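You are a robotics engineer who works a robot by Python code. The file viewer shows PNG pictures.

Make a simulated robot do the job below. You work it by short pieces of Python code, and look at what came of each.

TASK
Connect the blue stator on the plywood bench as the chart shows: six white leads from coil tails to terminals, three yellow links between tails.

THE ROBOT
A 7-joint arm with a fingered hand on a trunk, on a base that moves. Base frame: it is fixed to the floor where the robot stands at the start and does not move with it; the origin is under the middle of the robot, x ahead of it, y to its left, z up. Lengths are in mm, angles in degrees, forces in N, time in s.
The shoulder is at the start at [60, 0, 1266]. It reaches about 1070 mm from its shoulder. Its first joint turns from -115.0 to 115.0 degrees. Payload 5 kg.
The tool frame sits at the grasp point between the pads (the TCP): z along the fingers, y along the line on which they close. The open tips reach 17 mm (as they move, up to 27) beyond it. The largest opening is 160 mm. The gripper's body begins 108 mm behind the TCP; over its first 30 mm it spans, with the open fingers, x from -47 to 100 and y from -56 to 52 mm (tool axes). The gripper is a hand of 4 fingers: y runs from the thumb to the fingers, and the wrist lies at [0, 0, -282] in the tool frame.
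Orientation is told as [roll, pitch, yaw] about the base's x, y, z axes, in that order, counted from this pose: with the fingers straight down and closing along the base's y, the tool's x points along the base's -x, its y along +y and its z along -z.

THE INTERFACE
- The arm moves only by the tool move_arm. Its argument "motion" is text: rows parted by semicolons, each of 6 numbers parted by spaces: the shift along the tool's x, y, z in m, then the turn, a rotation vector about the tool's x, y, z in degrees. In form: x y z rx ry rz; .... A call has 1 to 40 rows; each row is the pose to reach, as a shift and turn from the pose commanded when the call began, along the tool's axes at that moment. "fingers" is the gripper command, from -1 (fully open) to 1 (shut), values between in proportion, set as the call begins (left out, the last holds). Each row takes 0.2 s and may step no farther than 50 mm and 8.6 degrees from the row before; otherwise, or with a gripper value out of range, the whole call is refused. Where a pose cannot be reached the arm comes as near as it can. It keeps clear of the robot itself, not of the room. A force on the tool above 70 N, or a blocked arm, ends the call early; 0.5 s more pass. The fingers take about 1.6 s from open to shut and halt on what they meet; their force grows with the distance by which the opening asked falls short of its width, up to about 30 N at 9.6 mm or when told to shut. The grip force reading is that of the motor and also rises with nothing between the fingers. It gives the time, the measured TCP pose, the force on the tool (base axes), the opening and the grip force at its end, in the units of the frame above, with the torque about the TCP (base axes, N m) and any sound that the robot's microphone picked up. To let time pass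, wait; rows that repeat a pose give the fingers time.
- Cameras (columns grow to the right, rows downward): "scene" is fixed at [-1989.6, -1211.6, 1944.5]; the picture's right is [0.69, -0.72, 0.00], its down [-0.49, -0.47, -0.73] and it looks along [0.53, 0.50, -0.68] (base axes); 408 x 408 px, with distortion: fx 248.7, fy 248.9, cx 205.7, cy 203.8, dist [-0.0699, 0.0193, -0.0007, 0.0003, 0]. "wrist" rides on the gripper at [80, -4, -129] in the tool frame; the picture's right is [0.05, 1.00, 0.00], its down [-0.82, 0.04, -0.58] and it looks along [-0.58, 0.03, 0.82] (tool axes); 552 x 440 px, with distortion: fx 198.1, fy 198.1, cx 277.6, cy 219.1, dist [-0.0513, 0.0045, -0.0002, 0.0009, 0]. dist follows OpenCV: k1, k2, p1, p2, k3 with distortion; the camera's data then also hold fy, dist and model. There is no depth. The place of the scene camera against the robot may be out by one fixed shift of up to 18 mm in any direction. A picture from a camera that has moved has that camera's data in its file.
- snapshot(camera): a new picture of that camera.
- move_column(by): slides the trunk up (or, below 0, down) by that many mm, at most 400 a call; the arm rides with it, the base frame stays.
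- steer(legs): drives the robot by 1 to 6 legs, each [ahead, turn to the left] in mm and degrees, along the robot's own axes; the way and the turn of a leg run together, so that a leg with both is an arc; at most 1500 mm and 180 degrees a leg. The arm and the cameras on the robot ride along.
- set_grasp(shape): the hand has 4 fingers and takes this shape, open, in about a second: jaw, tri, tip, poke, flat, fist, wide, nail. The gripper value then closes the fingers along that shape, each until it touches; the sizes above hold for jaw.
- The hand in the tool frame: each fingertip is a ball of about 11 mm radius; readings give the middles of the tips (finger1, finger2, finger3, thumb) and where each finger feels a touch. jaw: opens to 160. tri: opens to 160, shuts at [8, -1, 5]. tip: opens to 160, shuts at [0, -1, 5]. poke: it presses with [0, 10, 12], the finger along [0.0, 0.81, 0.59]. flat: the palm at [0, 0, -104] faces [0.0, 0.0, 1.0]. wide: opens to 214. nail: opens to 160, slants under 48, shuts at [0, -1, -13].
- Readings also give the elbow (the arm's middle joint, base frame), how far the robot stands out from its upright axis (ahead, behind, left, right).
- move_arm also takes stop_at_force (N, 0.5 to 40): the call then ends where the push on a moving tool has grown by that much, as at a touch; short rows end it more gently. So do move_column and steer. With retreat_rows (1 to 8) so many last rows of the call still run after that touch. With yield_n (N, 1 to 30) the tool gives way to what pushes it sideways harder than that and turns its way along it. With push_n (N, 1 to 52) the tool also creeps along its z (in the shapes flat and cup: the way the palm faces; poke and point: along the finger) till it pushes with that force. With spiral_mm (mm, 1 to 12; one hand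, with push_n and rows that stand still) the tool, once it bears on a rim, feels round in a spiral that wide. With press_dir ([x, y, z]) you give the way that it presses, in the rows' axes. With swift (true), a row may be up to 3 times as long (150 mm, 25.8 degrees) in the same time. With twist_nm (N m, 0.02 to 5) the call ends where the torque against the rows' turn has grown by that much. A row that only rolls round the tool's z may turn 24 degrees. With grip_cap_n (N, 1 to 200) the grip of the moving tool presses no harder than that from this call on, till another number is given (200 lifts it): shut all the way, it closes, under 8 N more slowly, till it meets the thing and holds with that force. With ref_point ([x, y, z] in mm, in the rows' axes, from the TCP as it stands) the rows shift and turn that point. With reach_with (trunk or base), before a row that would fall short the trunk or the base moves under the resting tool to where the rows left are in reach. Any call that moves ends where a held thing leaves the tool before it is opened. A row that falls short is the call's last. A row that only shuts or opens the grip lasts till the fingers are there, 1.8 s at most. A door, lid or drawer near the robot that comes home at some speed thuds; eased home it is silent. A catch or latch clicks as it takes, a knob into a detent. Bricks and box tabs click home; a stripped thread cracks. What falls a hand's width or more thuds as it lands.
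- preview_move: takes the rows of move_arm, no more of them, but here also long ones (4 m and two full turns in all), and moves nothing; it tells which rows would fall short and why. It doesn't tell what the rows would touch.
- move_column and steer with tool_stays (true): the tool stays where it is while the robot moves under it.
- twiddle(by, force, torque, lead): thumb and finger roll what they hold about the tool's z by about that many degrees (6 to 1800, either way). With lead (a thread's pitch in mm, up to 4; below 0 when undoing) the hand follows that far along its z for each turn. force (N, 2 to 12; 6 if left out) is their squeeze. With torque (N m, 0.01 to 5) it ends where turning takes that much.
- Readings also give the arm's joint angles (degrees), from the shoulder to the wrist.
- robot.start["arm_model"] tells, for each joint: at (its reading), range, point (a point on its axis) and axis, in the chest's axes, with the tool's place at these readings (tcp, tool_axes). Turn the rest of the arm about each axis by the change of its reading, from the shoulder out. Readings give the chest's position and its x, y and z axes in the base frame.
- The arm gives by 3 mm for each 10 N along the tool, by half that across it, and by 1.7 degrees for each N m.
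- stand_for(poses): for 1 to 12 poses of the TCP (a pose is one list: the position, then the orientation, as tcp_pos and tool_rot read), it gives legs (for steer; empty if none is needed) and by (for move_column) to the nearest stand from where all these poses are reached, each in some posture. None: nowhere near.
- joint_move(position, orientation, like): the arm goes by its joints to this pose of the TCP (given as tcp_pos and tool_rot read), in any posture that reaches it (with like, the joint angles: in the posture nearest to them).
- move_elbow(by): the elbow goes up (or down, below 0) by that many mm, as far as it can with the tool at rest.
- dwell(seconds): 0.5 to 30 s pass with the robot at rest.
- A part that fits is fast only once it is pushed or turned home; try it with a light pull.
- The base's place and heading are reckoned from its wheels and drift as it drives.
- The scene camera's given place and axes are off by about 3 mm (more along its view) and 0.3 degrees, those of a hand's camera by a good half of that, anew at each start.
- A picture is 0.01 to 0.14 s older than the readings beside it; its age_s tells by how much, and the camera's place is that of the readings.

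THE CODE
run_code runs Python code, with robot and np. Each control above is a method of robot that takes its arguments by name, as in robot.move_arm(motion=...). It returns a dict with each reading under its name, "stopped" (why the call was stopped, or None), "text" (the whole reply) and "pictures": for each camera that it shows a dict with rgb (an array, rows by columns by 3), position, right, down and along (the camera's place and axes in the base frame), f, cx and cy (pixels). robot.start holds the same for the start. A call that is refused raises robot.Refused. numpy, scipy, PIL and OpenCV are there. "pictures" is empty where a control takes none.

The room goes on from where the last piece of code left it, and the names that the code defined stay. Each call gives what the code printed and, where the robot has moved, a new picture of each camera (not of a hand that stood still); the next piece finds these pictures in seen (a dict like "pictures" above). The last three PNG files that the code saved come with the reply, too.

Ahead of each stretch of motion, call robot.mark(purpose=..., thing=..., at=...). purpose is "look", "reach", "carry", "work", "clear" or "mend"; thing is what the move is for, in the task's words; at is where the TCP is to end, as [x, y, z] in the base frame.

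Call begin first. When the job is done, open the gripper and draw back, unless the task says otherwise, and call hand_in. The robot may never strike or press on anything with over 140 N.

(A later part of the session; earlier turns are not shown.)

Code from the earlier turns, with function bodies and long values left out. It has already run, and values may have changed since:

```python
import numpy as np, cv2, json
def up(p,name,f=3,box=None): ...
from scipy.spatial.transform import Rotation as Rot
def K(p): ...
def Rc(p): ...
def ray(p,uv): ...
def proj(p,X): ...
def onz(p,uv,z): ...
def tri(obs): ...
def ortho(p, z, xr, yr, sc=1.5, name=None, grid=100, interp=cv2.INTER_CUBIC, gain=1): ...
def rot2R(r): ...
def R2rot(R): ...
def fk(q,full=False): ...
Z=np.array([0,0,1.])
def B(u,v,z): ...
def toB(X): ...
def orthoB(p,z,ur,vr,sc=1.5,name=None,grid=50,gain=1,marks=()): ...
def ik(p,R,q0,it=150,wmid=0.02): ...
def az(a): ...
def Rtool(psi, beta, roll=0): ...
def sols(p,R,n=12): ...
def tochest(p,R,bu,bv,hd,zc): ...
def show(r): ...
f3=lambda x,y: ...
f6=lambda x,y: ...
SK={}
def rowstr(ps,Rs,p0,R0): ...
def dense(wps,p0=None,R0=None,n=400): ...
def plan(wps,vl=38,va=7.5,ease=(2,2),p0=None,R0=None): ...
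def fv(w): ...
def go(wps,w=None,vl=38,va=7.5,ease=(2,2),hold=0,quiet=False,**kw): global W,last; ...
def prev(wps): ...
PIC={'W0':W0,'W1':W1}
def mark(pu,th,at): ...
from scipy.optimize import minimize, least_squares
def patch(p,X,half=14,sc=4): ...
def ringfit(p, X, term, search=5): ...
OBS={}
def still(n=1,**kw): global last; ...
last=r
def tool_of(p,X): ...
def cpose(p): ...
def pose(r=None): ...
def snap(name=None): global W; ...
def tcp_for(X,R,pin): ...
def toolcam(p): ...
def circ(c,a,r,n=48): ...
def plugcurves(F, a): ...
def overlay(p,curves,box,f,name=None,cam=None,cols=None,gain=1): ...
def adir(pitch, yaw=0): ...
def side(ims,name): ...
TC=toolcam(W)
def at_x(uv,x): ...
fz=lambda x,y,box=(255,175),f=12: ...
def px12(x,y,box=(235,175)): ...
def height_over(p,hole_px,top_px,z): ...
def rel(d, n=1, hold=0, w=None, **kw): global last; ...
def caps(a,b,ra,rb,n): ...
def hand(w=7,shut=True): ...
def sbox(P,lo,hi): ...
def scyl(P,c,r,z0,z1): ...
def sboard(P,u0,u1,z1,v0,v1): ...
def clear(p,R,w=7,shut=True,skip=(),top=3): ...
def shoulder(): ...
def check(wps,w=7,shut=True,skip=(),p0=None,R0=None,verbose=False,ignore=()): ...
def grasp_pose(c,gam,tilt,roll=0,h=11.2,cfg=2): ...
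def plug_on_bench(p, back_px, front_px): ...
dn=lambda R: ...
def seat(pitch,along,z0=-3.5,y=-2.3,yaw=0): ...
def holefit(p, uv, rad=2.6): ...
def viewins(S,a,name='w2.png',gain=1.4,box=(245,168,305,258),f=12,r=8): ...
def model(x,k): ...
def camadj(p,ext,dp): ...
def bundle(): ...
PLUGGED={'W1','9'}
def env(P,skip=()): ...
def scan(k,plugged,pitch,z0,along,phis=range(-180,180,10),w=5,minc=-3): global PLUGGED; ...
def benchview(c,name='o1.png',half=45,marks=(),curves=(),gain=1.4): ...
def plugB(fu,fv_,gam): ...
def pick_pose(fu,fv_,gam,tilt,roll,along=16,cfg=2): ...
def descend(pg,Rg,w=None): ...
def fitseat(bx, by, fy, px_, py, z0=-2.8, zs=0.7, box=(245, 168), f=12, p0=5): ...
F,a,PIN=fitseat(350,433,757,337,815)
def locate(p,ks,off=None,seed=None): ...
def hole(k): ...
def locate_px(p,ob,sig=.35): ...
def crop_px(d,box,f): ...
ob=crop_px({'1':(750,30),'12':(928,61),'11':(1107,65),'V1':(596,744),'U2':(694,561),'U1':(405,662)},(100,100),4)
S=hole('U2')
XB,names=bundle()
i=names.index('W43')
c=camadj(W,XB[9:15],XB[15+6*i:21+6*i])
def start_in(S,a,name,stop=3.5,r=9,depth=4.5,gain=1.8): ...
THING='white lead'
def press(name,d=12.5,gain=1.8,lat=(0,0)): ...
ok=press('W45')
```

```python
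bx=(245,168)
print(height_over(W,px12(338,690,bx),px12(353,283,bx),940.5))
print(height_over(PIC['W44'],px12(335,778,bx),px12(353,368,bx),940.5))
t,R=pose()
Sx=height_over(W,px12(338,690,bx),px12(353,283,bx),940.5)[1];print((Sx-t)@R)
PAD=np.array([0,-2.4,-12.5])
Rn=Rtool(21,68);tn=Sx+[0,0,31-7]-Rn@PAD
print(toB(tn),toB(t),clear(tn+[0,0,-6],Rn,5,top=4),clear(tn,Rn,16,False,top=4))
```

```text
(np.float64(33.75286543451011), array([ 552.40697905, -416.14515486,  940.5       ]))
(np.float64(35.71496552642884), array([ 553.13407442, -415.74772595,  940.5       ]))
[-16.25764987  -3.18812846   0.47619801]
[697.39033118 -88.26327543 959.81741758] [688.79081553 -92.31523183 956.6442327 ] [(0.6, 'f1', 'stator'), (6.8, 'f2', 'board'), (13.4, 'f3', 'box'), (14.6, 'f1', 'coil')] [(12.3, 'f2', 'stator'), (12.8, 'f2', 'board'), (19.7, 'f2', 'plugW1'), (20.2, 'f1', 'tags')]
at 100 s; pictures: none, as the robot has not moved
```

```python
Rn=Rtool(15,72);tn=Sx+B(-1.5,-.5,31-7.5)-Rn@PAD
print(clear(tn+[0,0,-6],Rn,5,top=4))
mark('mend','white lead',tn)
still(1,fingers=fv(16))
snap('W46');i1=overlay(W,[],(245,168,305,258),12,gain=1.8)
print(height_over(PIC['W23'],px12(438,780),px12(482,425),940.5))
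i1.save('w2.png')
```

```text
[(5.4, 'f3', 'board'), (11.5, 'f1', 'stator'), (12.1, 'f2', 'plugW1'), (16.4, 'f3', 'box')]
t 100.9 tcpB [691.6 -92.1 955.5] rot [1.2, 80.9, 172.8] F [-1.7 -0.4  2.4] w 18.6 g 0.0 stop None
  q [74.6, 69.4, 21.4, 128.2, 81.1, 74.3, -130.3] tips [-0.3, 21.8, -11.5] [0.2, -20.9, -13.4]
   ['touch: [-, -, [-32.8, 27.2, -100.1], -]']
  snap W46 tcp [690.5 -91.8 955.5]
(np.float64(27.251358504502264), array([ 491.00569807, -428.83745464,  940.5       ]))
at 101 s; pictures: scene, wrist, w2.png
```

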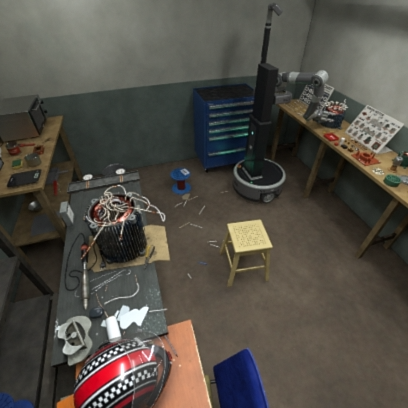

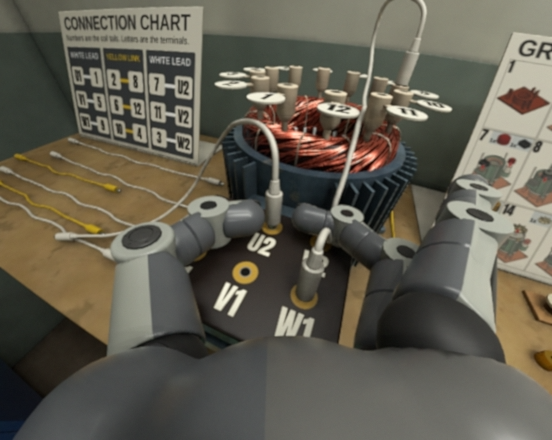

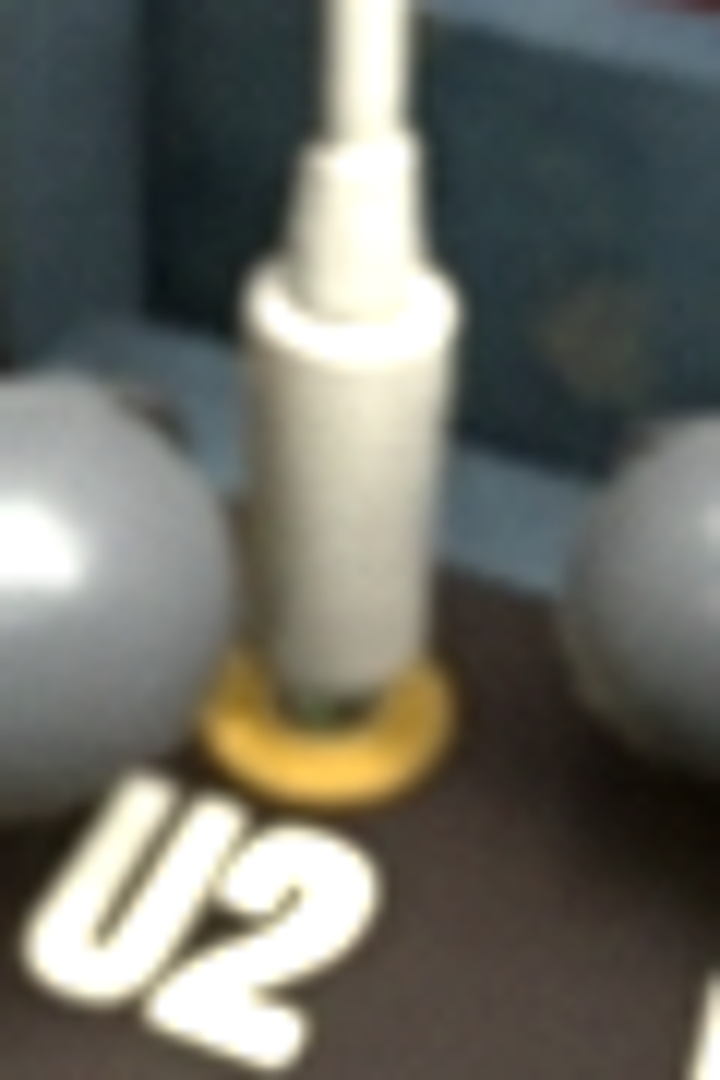

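```python
hh,Sx=height_over(W,px12(329,703,bx),px12(352,312,bx),940.5);print(hh,toB(Sx))
Sx=(Sx+SK['U2'])/2
tn=Sx+[0,0,23]-Rn@PAD
go([(tn,Rn)],vl=6,va=4,ease=(0,0))
snap('W47');t,R=pose()
overlay(W,[circ(np.array([0,-2.4,-12.5]),R.T@Z,5.7)],(245,168,305,258),12,'w2.png',cam=TC,gain=1.8)
```

```text
32.26220702671958 [685.07536171 -89.87841299 940.5       ]
t 101.9 tcpB [696.8 -87.5 960.5] rot [-0.9, 71.9, 164.8] F [-0.3  0.5  0.2] w 16.5 g 0.1 stop None
  q [69.6, 61.6, 22.3, 135.5, 100.0, 70.1, -132.5] tips [0.5, 19.7, -10.5] [0.2, -20.9, -13.4]
  rows 3 err [-0.6  1.8  0.5] [0.3  0.03 0.16]
   ["joints allow a turn about the tool's z of: [350.0, -40.0]"]
  snap W47 tcp [696.9 -89.2 959.7]
at 102 s; pictures: scene, wrist, w2.png
```

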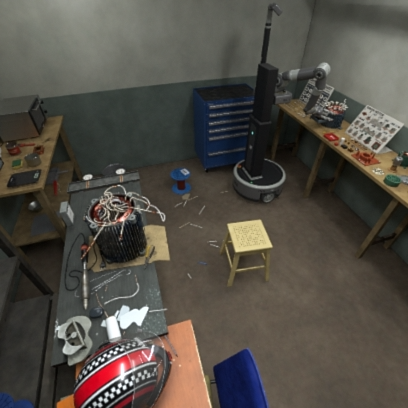

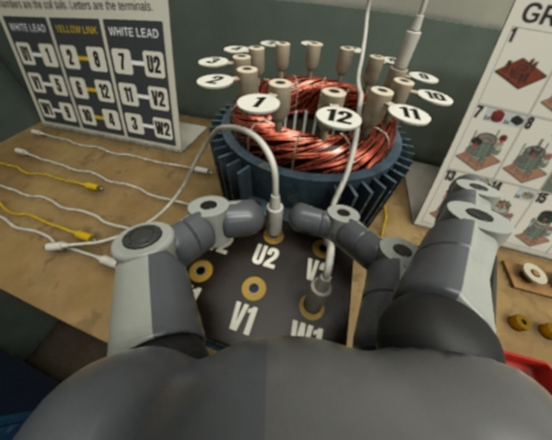

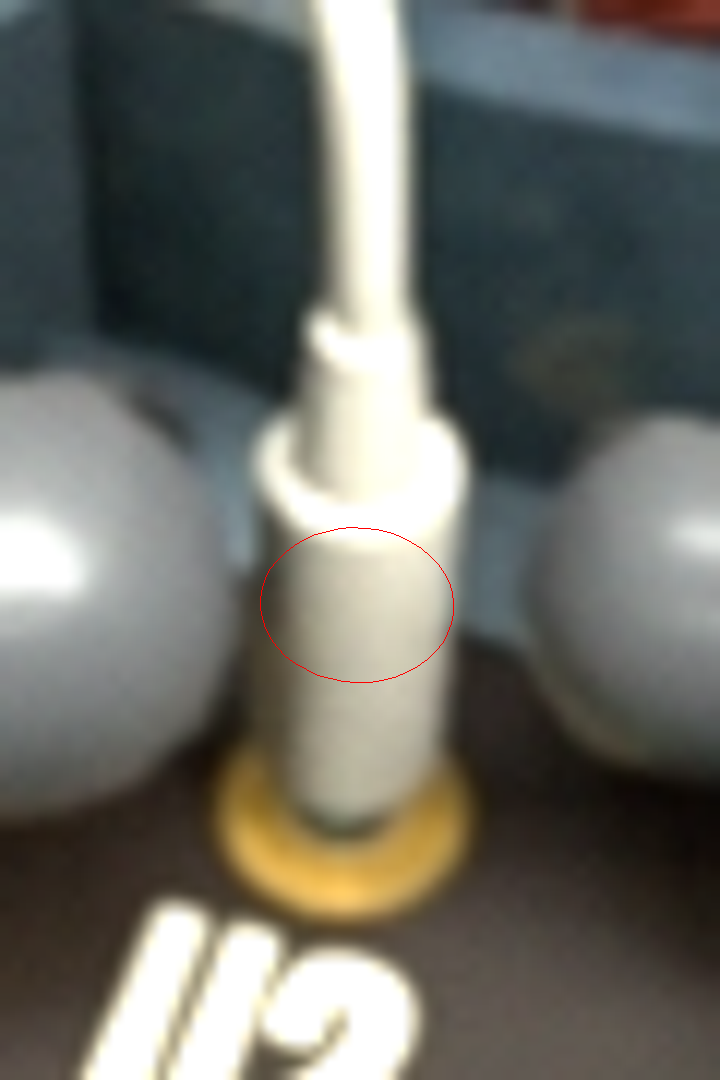

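```python
def pulltest(name):
    Fz=last.get('mean force',last['contact_force'])[2] if last['stopped'] is None else last['contact_force'][2]
    d=max(Fz,0)*0.43+3.0
    r=rel([0,0,d],2,hold=2);snap(name);return r['mean force'][2]
mark('work',THING,pose()[0]+[0,0,-5])
still(1,fingers=1,grip_cap_n=25)
r=rel([0,0,-10.5],6,hold=2,stop_at_force=20);snap('W48');i1=overlay(W,[],(245,168,305,258),12,gain=1.8)
if 'snap' in r['text']:
    print(pulltest('W49'))
side([i1,overlay(W,[],(245,168,305,258),12,gain=1.8)],'w2.png')
```

```text
t 103.2 tcpB [696.8 -87.6 960.6] rot [-0.7, 71.8, 165.1] F [-0.6 -0.9 -1.2] w 5.8 g 24.9 stop None
  q [69.6, 61.6, 22.3, 135.5, 100.0, 70.2, -132.6] tips [0.3, 12.0, -12.9] [0.4, -15.8, -14.5]
   ['touch: [-, [-0.9, 5.2, -12.2], -, [1.4, -6.4, -12.0]]']
t 105.0 tcpB [697.  -88.1 954.1] rot [-0.4, 72.0, 165.3] F [-1.9  0.7 18.6] w 5.8 g 24.9 stop None
  q [69.3, 62.8, 21.9, 134.8, 99.8, 70.6, -133.3] tips [0.3, 12.0, -12.9] [0.4, -15.8, -14.5]
   ['mean force: [-2.69, 0.83, 18.56]', 'touch: [-, [-0.4, 5.4, -12.1], -, [0.5, -8.2, -12.4]]', 'heard: snap']
  snap W48 tcp [695.1 -88.8 953.4]
t 106.2 tcpB [696.9 -89.1 957.5] rot [-0.8, 71.9, 164.9] F [-2.3  0.9 -2.1] w 4.9 g 24.9 stop None
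  q [69.4, 62.0, 22.0, 135.2, 99.7, 70.6, -132.8] tips [-0.4, 12.4, -12.5] [0.4, -15.8, -14.5]
   ['mean force: [-1.15, 2.29, -2.46]', 'touch: [-, [0.0, 4.8, -11.8], -, [0.2, -7.2, -12.9]]']
  snap W49 tcp [697.5 -89.8 958.4]
-2.46
at 106 s; pictures: scene, wrist, w2.png
```

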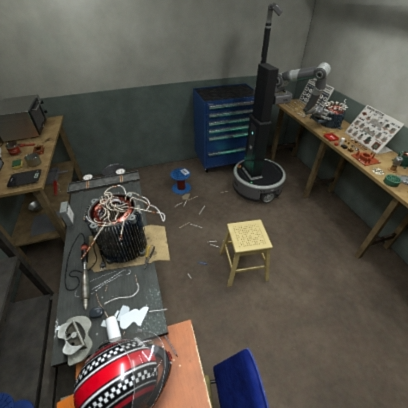

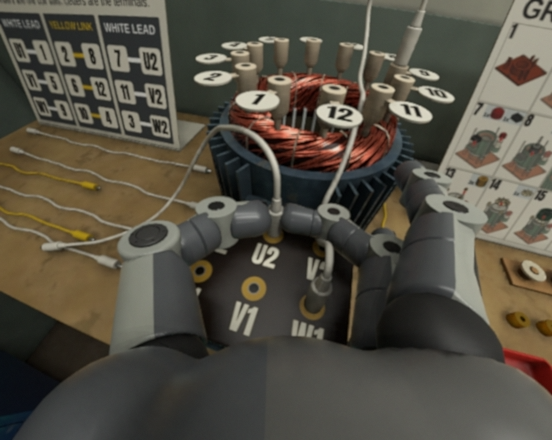

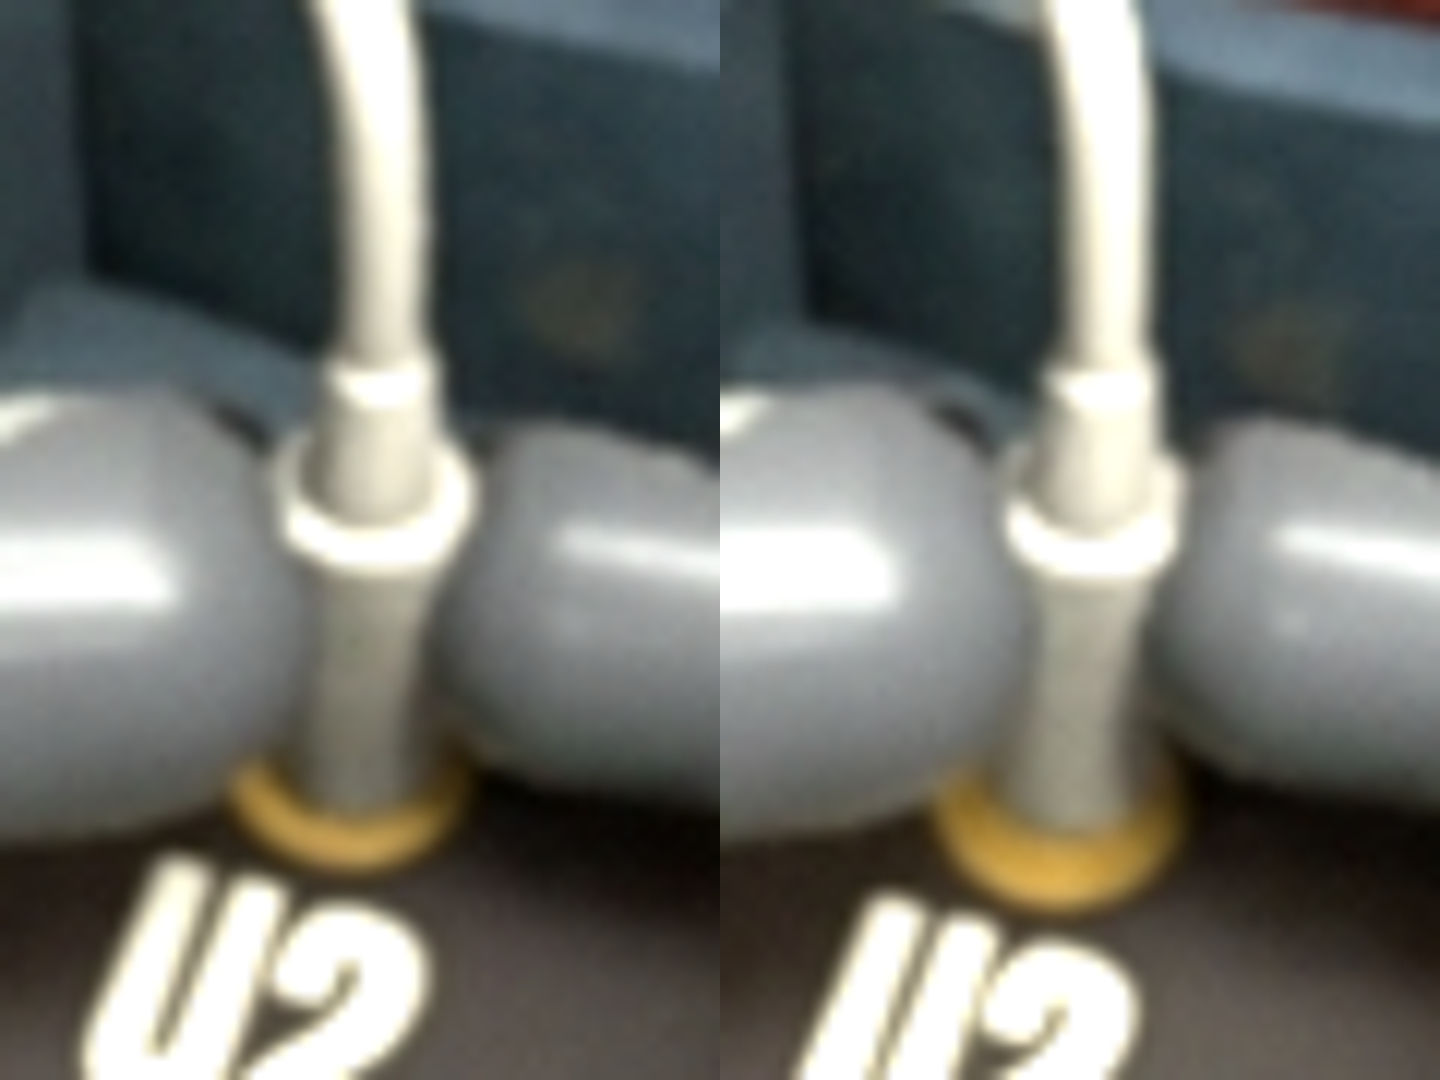

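```python
i1=overlay(W,[],(245,168,305,258),12,gain=1.8)
r=rel([0,0,1.5],1,hold=3);snap('W50')
side([i1,overlay(W,[],(245,168,305,258),12,gain=1.8)],'w2.png')
```

```text
t 107.3 tcpB [699.3 -89.3 961.5] rot [-0.8, 71.9, 165.0] F [-1.6  0.9 -0.7] w 4.9 g 25.5 stop None
  q [69.3, 61.6, 22.1, 135.4, 99.9, 70.6, -132.5] tips [-0.4, 12.4, -12.5] [0.4, -15.8, -14.5]
   ['mean force: [-1.45, 2.07, -1.49]', 'touch: [-, [0.2, 5.3, -12.0], -, [0.0, -6.8, -12.0]]']
  snap W50 tcp [698.5 -89.9 959.8]
at 107 s; pictures: scene, wrist, w2.png
```

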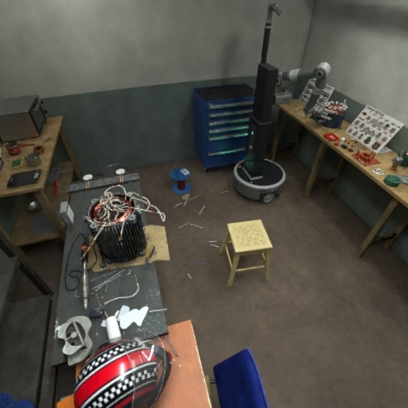

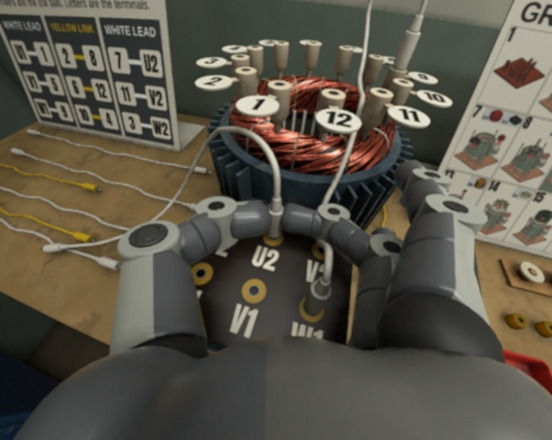

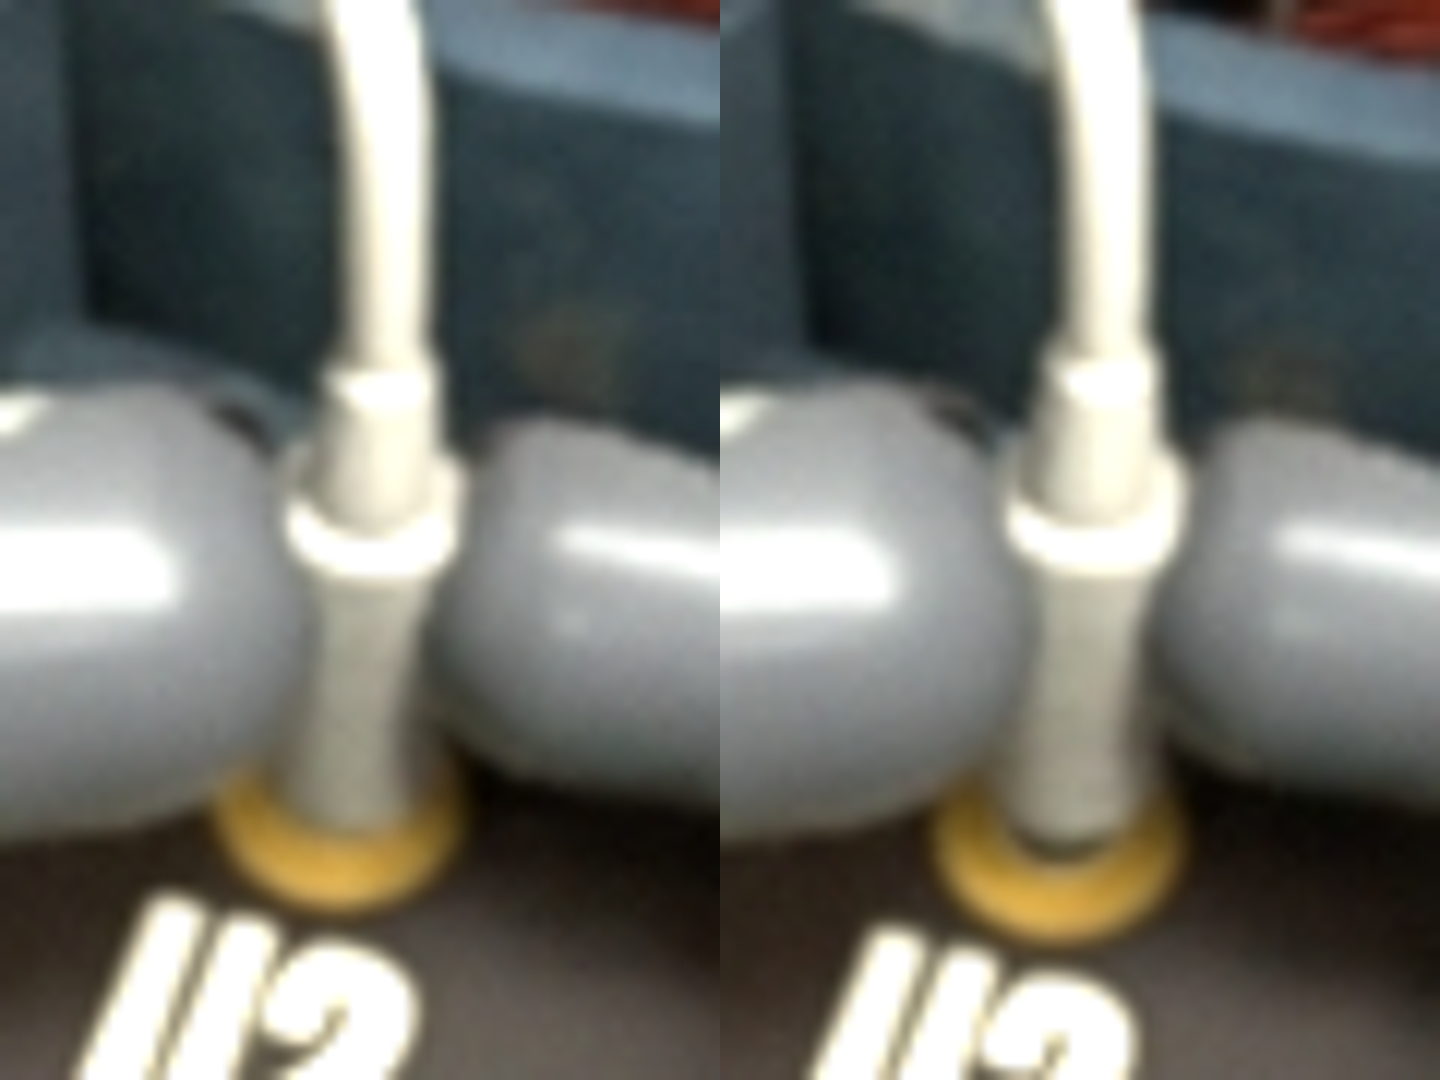

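```python
mark('mend',THING,pose()[0]+[0,0,-6])
rel([0,0,7],2);snap('W51');i1=overlay(W,[],(245,168,305,258),12,gain=1.8)
i1.save('w2.png')
```

```text
t 108.1 tcpB [698.8 -88.  968.2] rot [-0.7, 71.8, 165.2] F [ 0.2 -0.2  0.9] w 4.9 g 25.4 stop None
  q [69.9, 60.5, 22.9, 136.1, 100.4, 69.6, -132.0] tips [-0.4, 12.4, -12.5] [0.4, -15.8, -14.5]
   ['touch: [-, [-0.5, 4.1, -11.3], -, [0.4, -7.1, -12.3]]', 'heard: pop']
  snap W51 tcp [697.8 -87.7 967.7]
at 108 s; pictures: scene, wrist, w2.png
```

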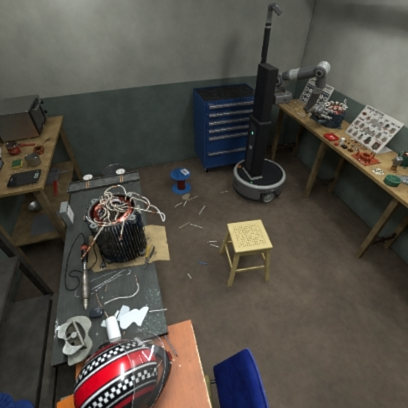

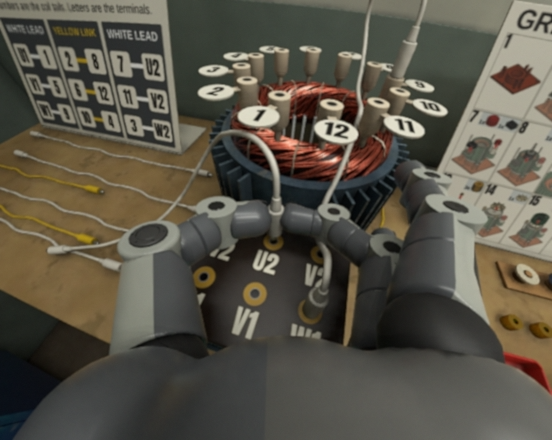

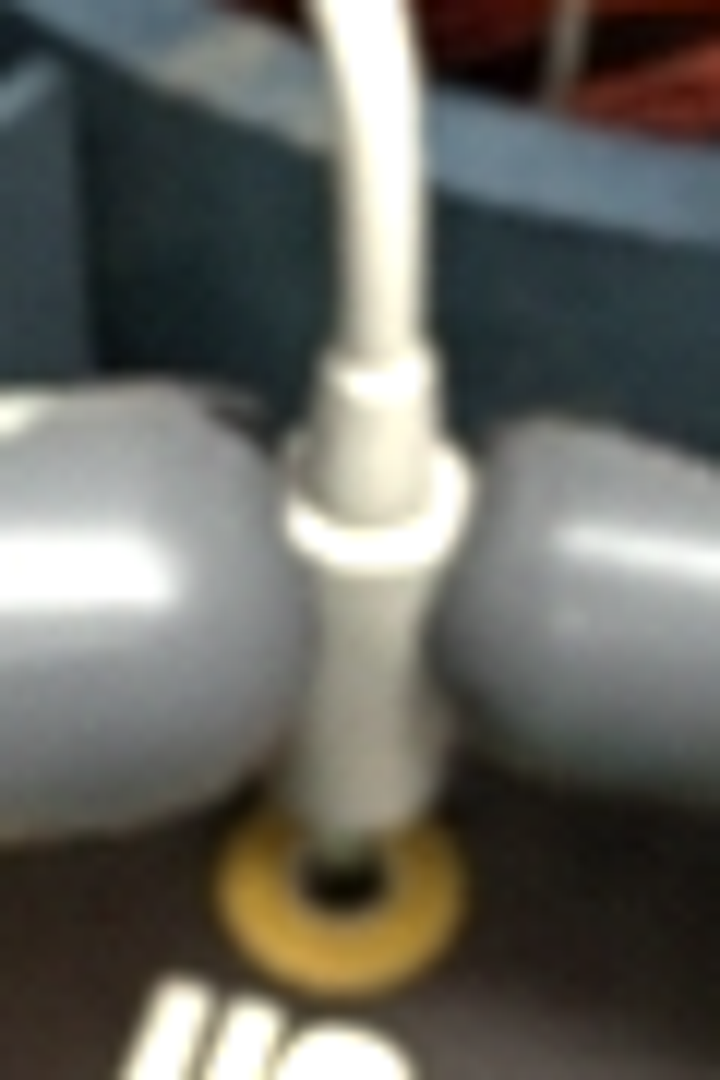

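```python
r=rel(B(-0.5,0,-17),8,hold=2,stop_at_force=18);snap('W52');i1=overlay(W,[],(245,168,305,258),12,gain=1.8)
i1.save('w2.png')
```

```text
t 110.5 tcpB [696.8 -89.  954.8] rot [-0.6, 71.8, 165.2] F [-1.4  0.5 11.6] w 5.5 g 25.1 stop None
  q [69.6, 62.7, 22.1, 134.8, 99.9, 70.2, -133.1] tips [0.3, 11.9, -12.5] [0.4, -15.8, -14.5]
   ['mean force: [-1.23, 2.11, 10.86]', 'touch: [-, [0.4, 5.0, -11.5], -, [0.0, -7.5, -11.8]]', 'heard: snap']
  snap W52 tcp [696.3 -88.7 956.2]
at 111 s; pictures: scene, wrist, w2.png
```

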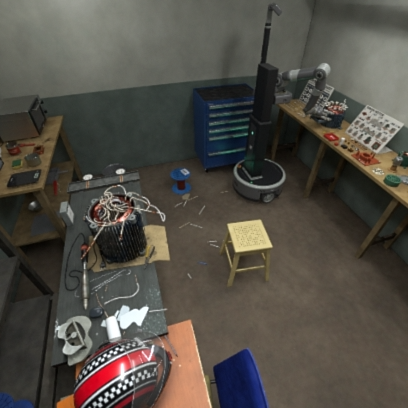

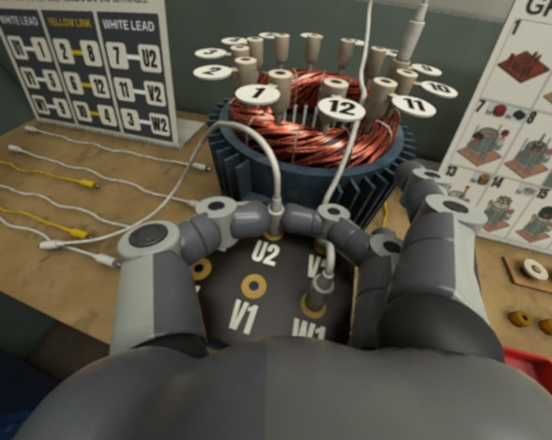

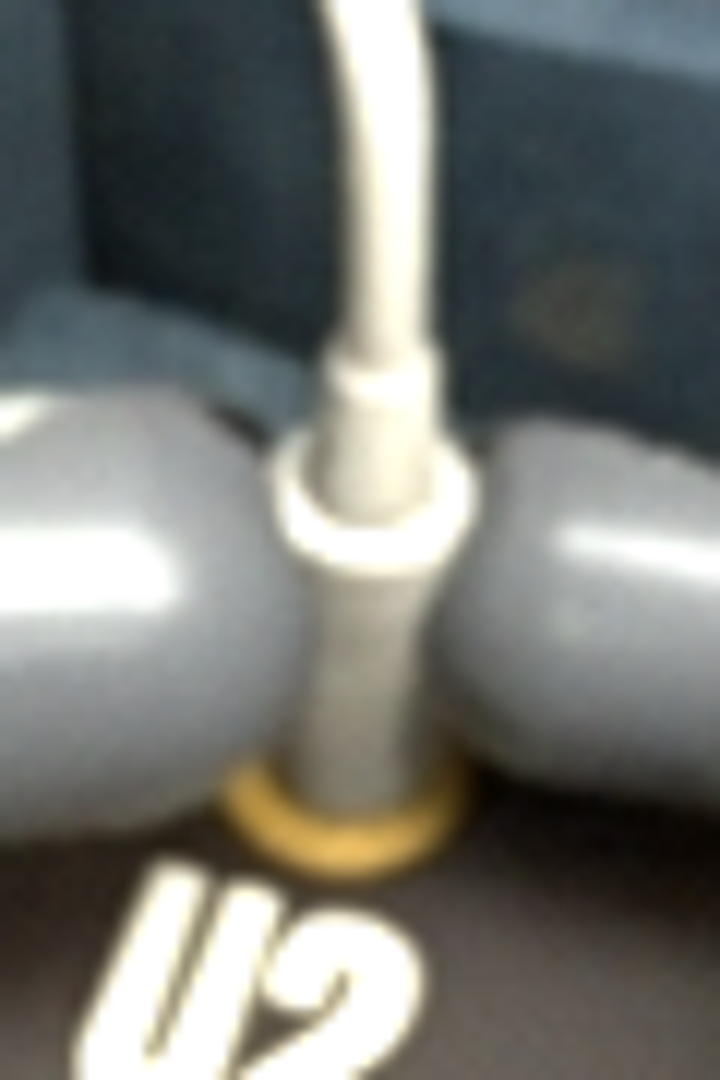

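```python
mark('work',THING,pose()[0])
r=rel([0,0,3.8],2,hold=3);snap('W53')
side([i1,overlay(W,[],(245,168,305,258),12,gain=1.8)],'w2.png')
```

```text
t 111.6 tcpB [698.5 -88.9 956. ] rot [-0.6, 71.8, 165.1] F [-2.9  0.2 -2.5] w 5.3 g 25.7 stop None
  q [69.6, 62.5, 22.1, 135.0, 100.0, 70.3, -133.2] tips [0.3, 12.5, -12.9] [0.4, -15.8, -14.5]
   ['mean force: [-2.47, 1.24, -2.56]', 'touch: [-, [-0.2, 5.4, -11.5], -, [0.1, -6.6, -11.4]]']
  snap W53 tcp [696.7 -89.9 955.1]
at 112 s; pictures: scene, wrist, w2.png
```

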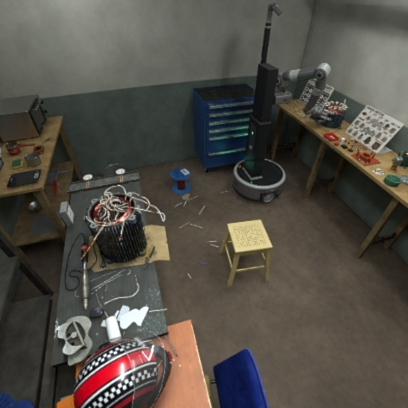

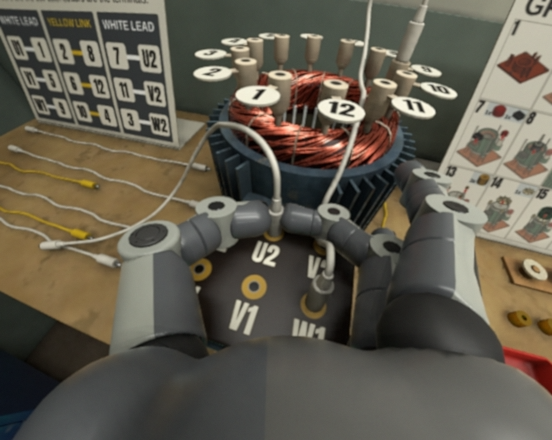

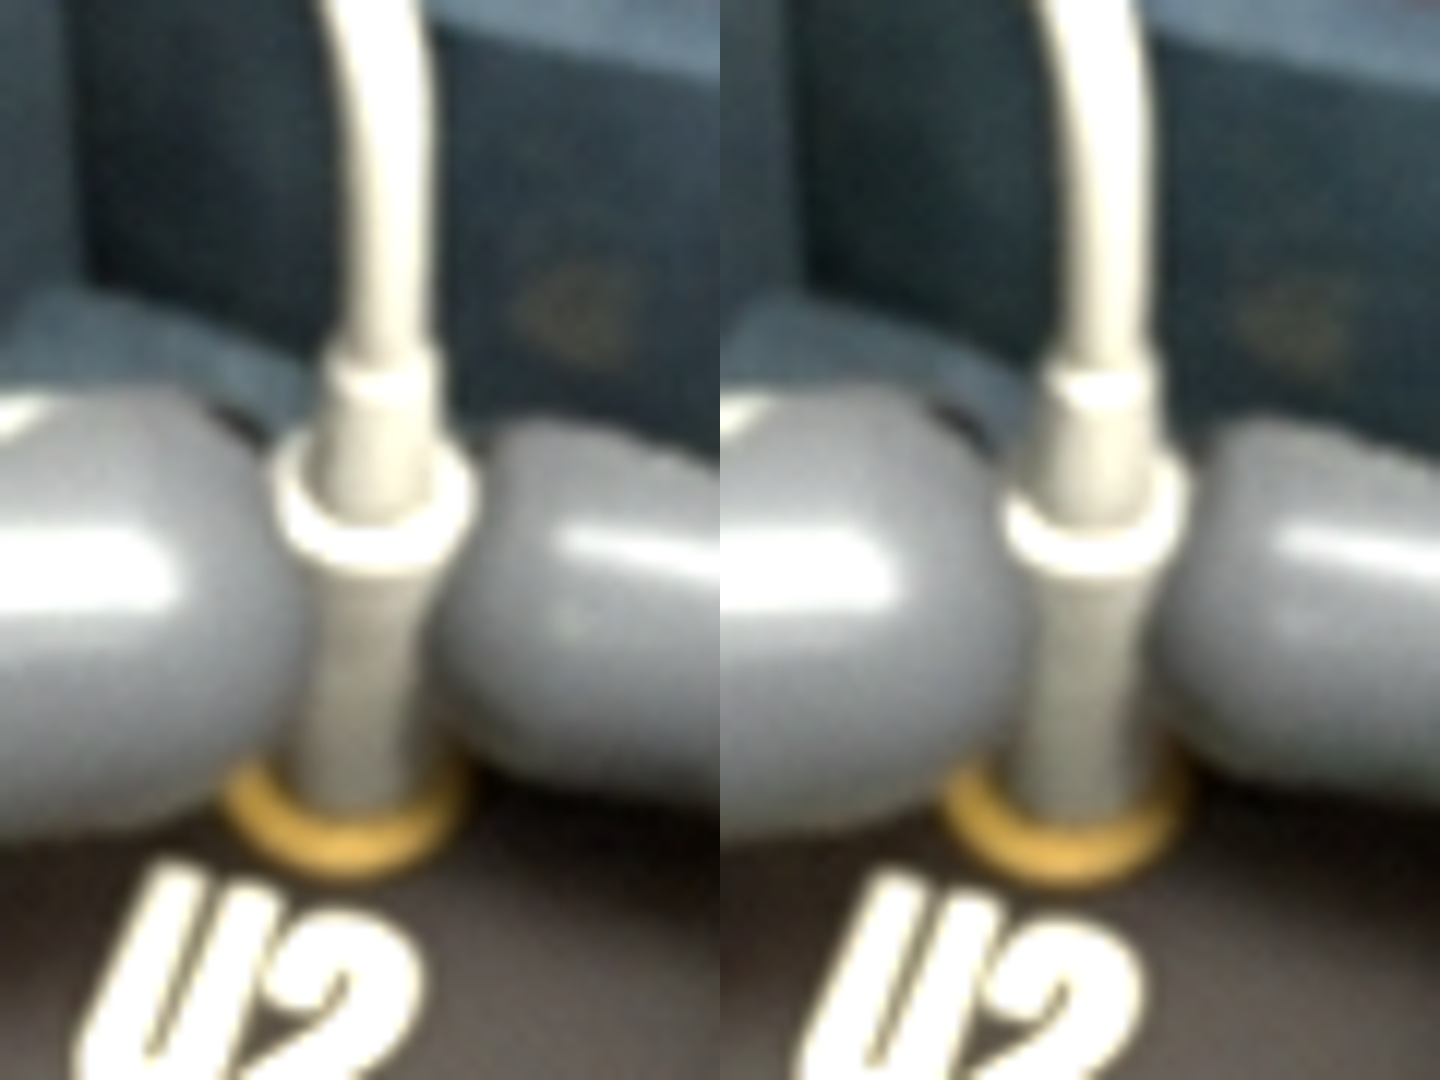

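```python
t,R=pose();mark('clear',THING,t+B(-30,0,90))
still(1,fingers=fv(19));snap('W54')
PLUGGED|={'U2'}
LOC,ob=locate(W,['V1','U1','1','12','11'],B(-1,0,-1))
side([overlay(W,plugcurves(LOC[k],-Z)+[circ(LOC[k],Z,9)],tuple(int(x) for x in np.r_[proj(W,LOC[k])+[-25,-50],proj(W,LOC[k])+[30,20]]),12,gain=1.8) for k in ('W1','U2')],'w2.png')
orthoB(W,826.2,(560,800),(40,340),4,'o1.png',grid=20,gain=1.3)
```

```text
t 112.8 tcpB [696.6 -89.  958.1] rot [-0.6, 71.8, 165.2] F [-0.8  1.2  1.1] w 21.7 g 0.0 stop None
  q [69.6, 62.3, 22.2, 135.1, 100.0, 70.2, -133.0] tips [0.4, 21.1, -11.9] [-0.1, -23.6, -14.0]
   []
  snap W54 tcp [698.  -89.6 956.5]
shift [-0.6  0.7  0.5] [-0.62 -0.03  0.05] res {'V1': [0.1, 0.2], 'U1': [-0.1, -0.2], '1': [-0.0, 0.0], '12': [0.4, -2.5], '11': [-0.3, 1.3]}
at 113 s; pictures: scene, wrist, w2.png, o1.png
```

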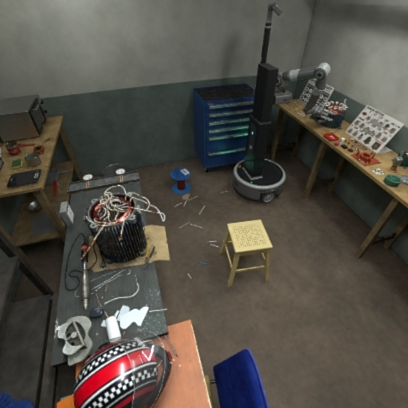

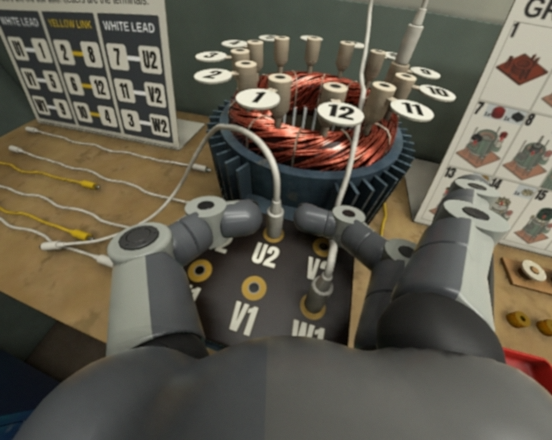

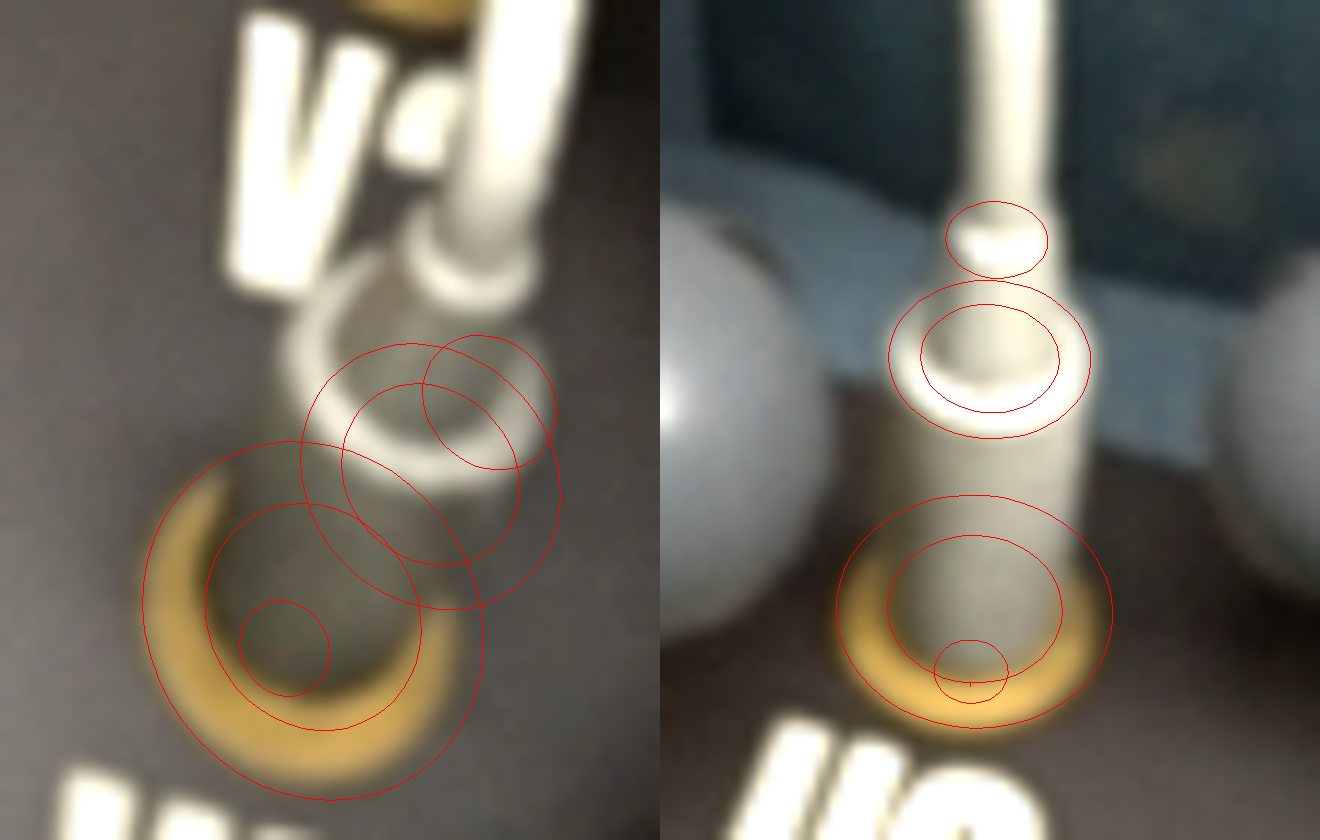

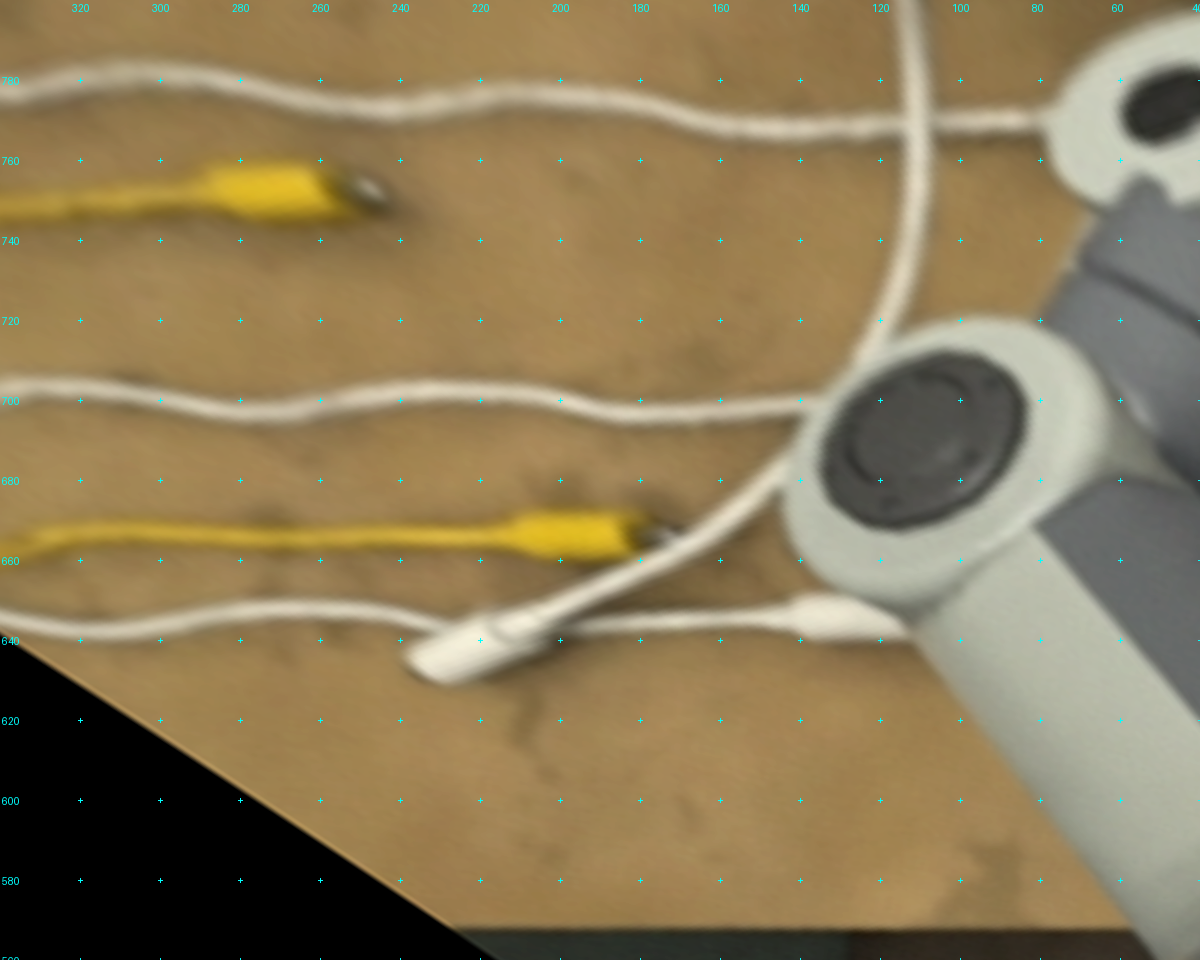

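```python
t,R=pose()
pg,Rg=pick_pose(632,234,110,18,0)
wp=[(t+B(-10,-3,22),R),(t+B(-30,-6,85),Rtool(10,55)),(B(625,10,1080),Rtool(-25,15)),(B(630,150,990),Rtool(-62,-10)),(pg+B(0,-12,60),Rg)]
check(wp,21,False);prev(wp)
mark('reach',THING,pg)
go(wp,w=20,vl=35)
snap('W55');benchview((640,215),half=55)
```

```text
n 49 wrist dist 272 465 min at 13 [(6.2, 'thumb', 'plugU2', 0), (19.5, 'f3', 'board', 0), (20.3, 'f2', 'stator', 0), (20.5, 'f2', 'plugW1', 0), (29.7, 'f2', 'tags', 3)]
would fall short: row 2, 3, 4, 5, 6, 7, 8 (row 2: joint 4 at its end (1 is at the shoulder); short by 35.0 mm and 18.0 degrees; another posture of the arm reaches the last pose; with reach_with the robot looks for a place from which the rows are in reach)
fingertips at the last pose, as now bent (base frame): [[527.0, -144.0, 886.0], [634.0, -132.0, 893.0], [537.0, -87.0, 905.0], [678.0, -140.0, 895.0]]
t 114.1 tcpB [ 673.6  -96.6 1030.2] rot [-0.6, 58.8, 161.3] F [ 0.6 -0.1 -0.9] w 21.0 g 0.1 stop None
  q [74.1, 38.1, 31.7, 146.6, 116.9, 50.8, -117.6] tips [-0.2, 20.8, -12.1] [-0.1, -23.6, -14.0]
  rows 22 err [  37.9 -303.9  148.6] [-70.59 -43.01  67.77]
   ['out of reach, approached as far as the arm can: row 4 (row 4: joint 4 at its end (1 is at the shoulder); short by 12.0 mm and 3.0 degrees)', "joints allow a turn about the tool's z of: [340.0, -60.0]"]
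  snap W55 tcp [ 671.1  -97.8 1030.4]
at 114 s; pictures: scene, wrist, o1.png
```

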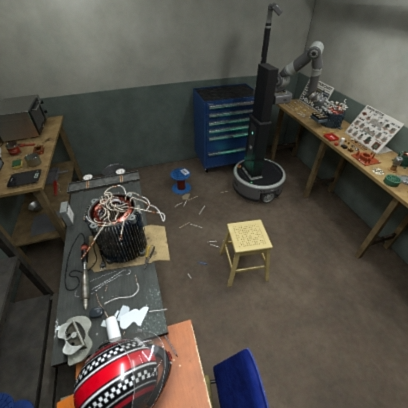

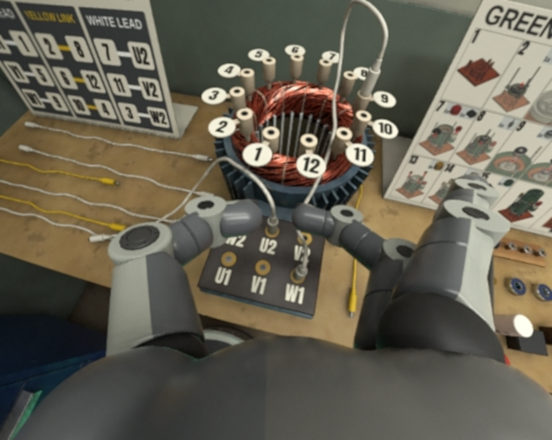

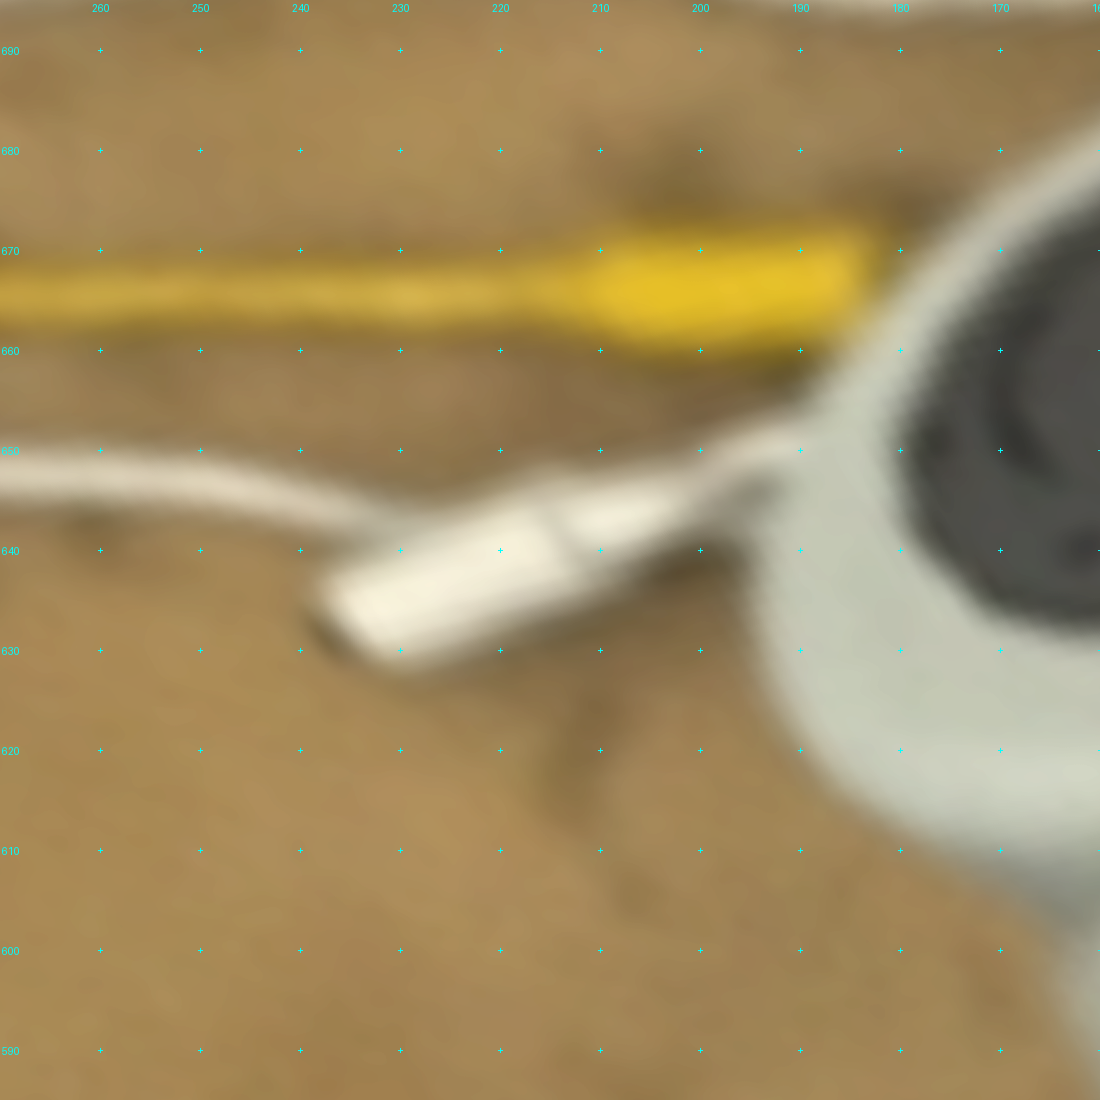

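```python
def prev(wps):
    p0,R0=pose();P,Rs=plan(wps,100,20,(0,0))
    r=robot.preview_move(motion=rowstr(P,Rs,p0,R0));tx=r['text'].split('\n')[0];print(tx);return tx.startswith('every row')
def sgo(wps,**kw):
    if not prev(wps): raise RuntimeError('not in reach')
    return go(wps,**kw)
up(W,'w.png',6,(170,110,400,330))
wp=[(B(668,-75,1065),Rtool(5,30)),(B(645,20,1075),Rtool(-28,8)),(B(632,150,990),Rtool(-62,-10)),(pg+B(0,-12,60),Rg)]
check(wp,21,False)
sgo(wp,w=20,vl=35)
snap('W56');benchview((640,215),half=55);up(W,'w2.png',8,(200,90,360,240))
```

```text
n 45 wrist dist 296 466 min at 1 [(41.7, 'f2', 'tags', 0), (55.4, 'f2', 'plugW1', 0), (58.4, 'f2', 'plugU2', 0), (60.2, 'f1', 'bench', 44), (68.5, 'f2', 'tails', 0)]
would fall short: row 1 (row 1: joint 4 at its end (1 is at the shoulder); short by 25.0 mm and 16.0 degrees; another posture of the arm reaches the last pose; with reach_with the robot looks for a place from which the rows are in reach)
Traceback (most recent call last):
  File "code75", line 11, in <module>
    sgo(wp,w=20,vl=35)
    ~~~^^^^^^^^^^^^^^^
  File "code75", line 6, in sgo
    if not prev(wps): raise RuntimeError('not in reach')
                      ^^^^^^^^^^^^^^^^^^^^^^^^^^^^^^^^^^
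RuntimeError: not in reach
at 114 s; pictures: scene, wrist, w.png
```

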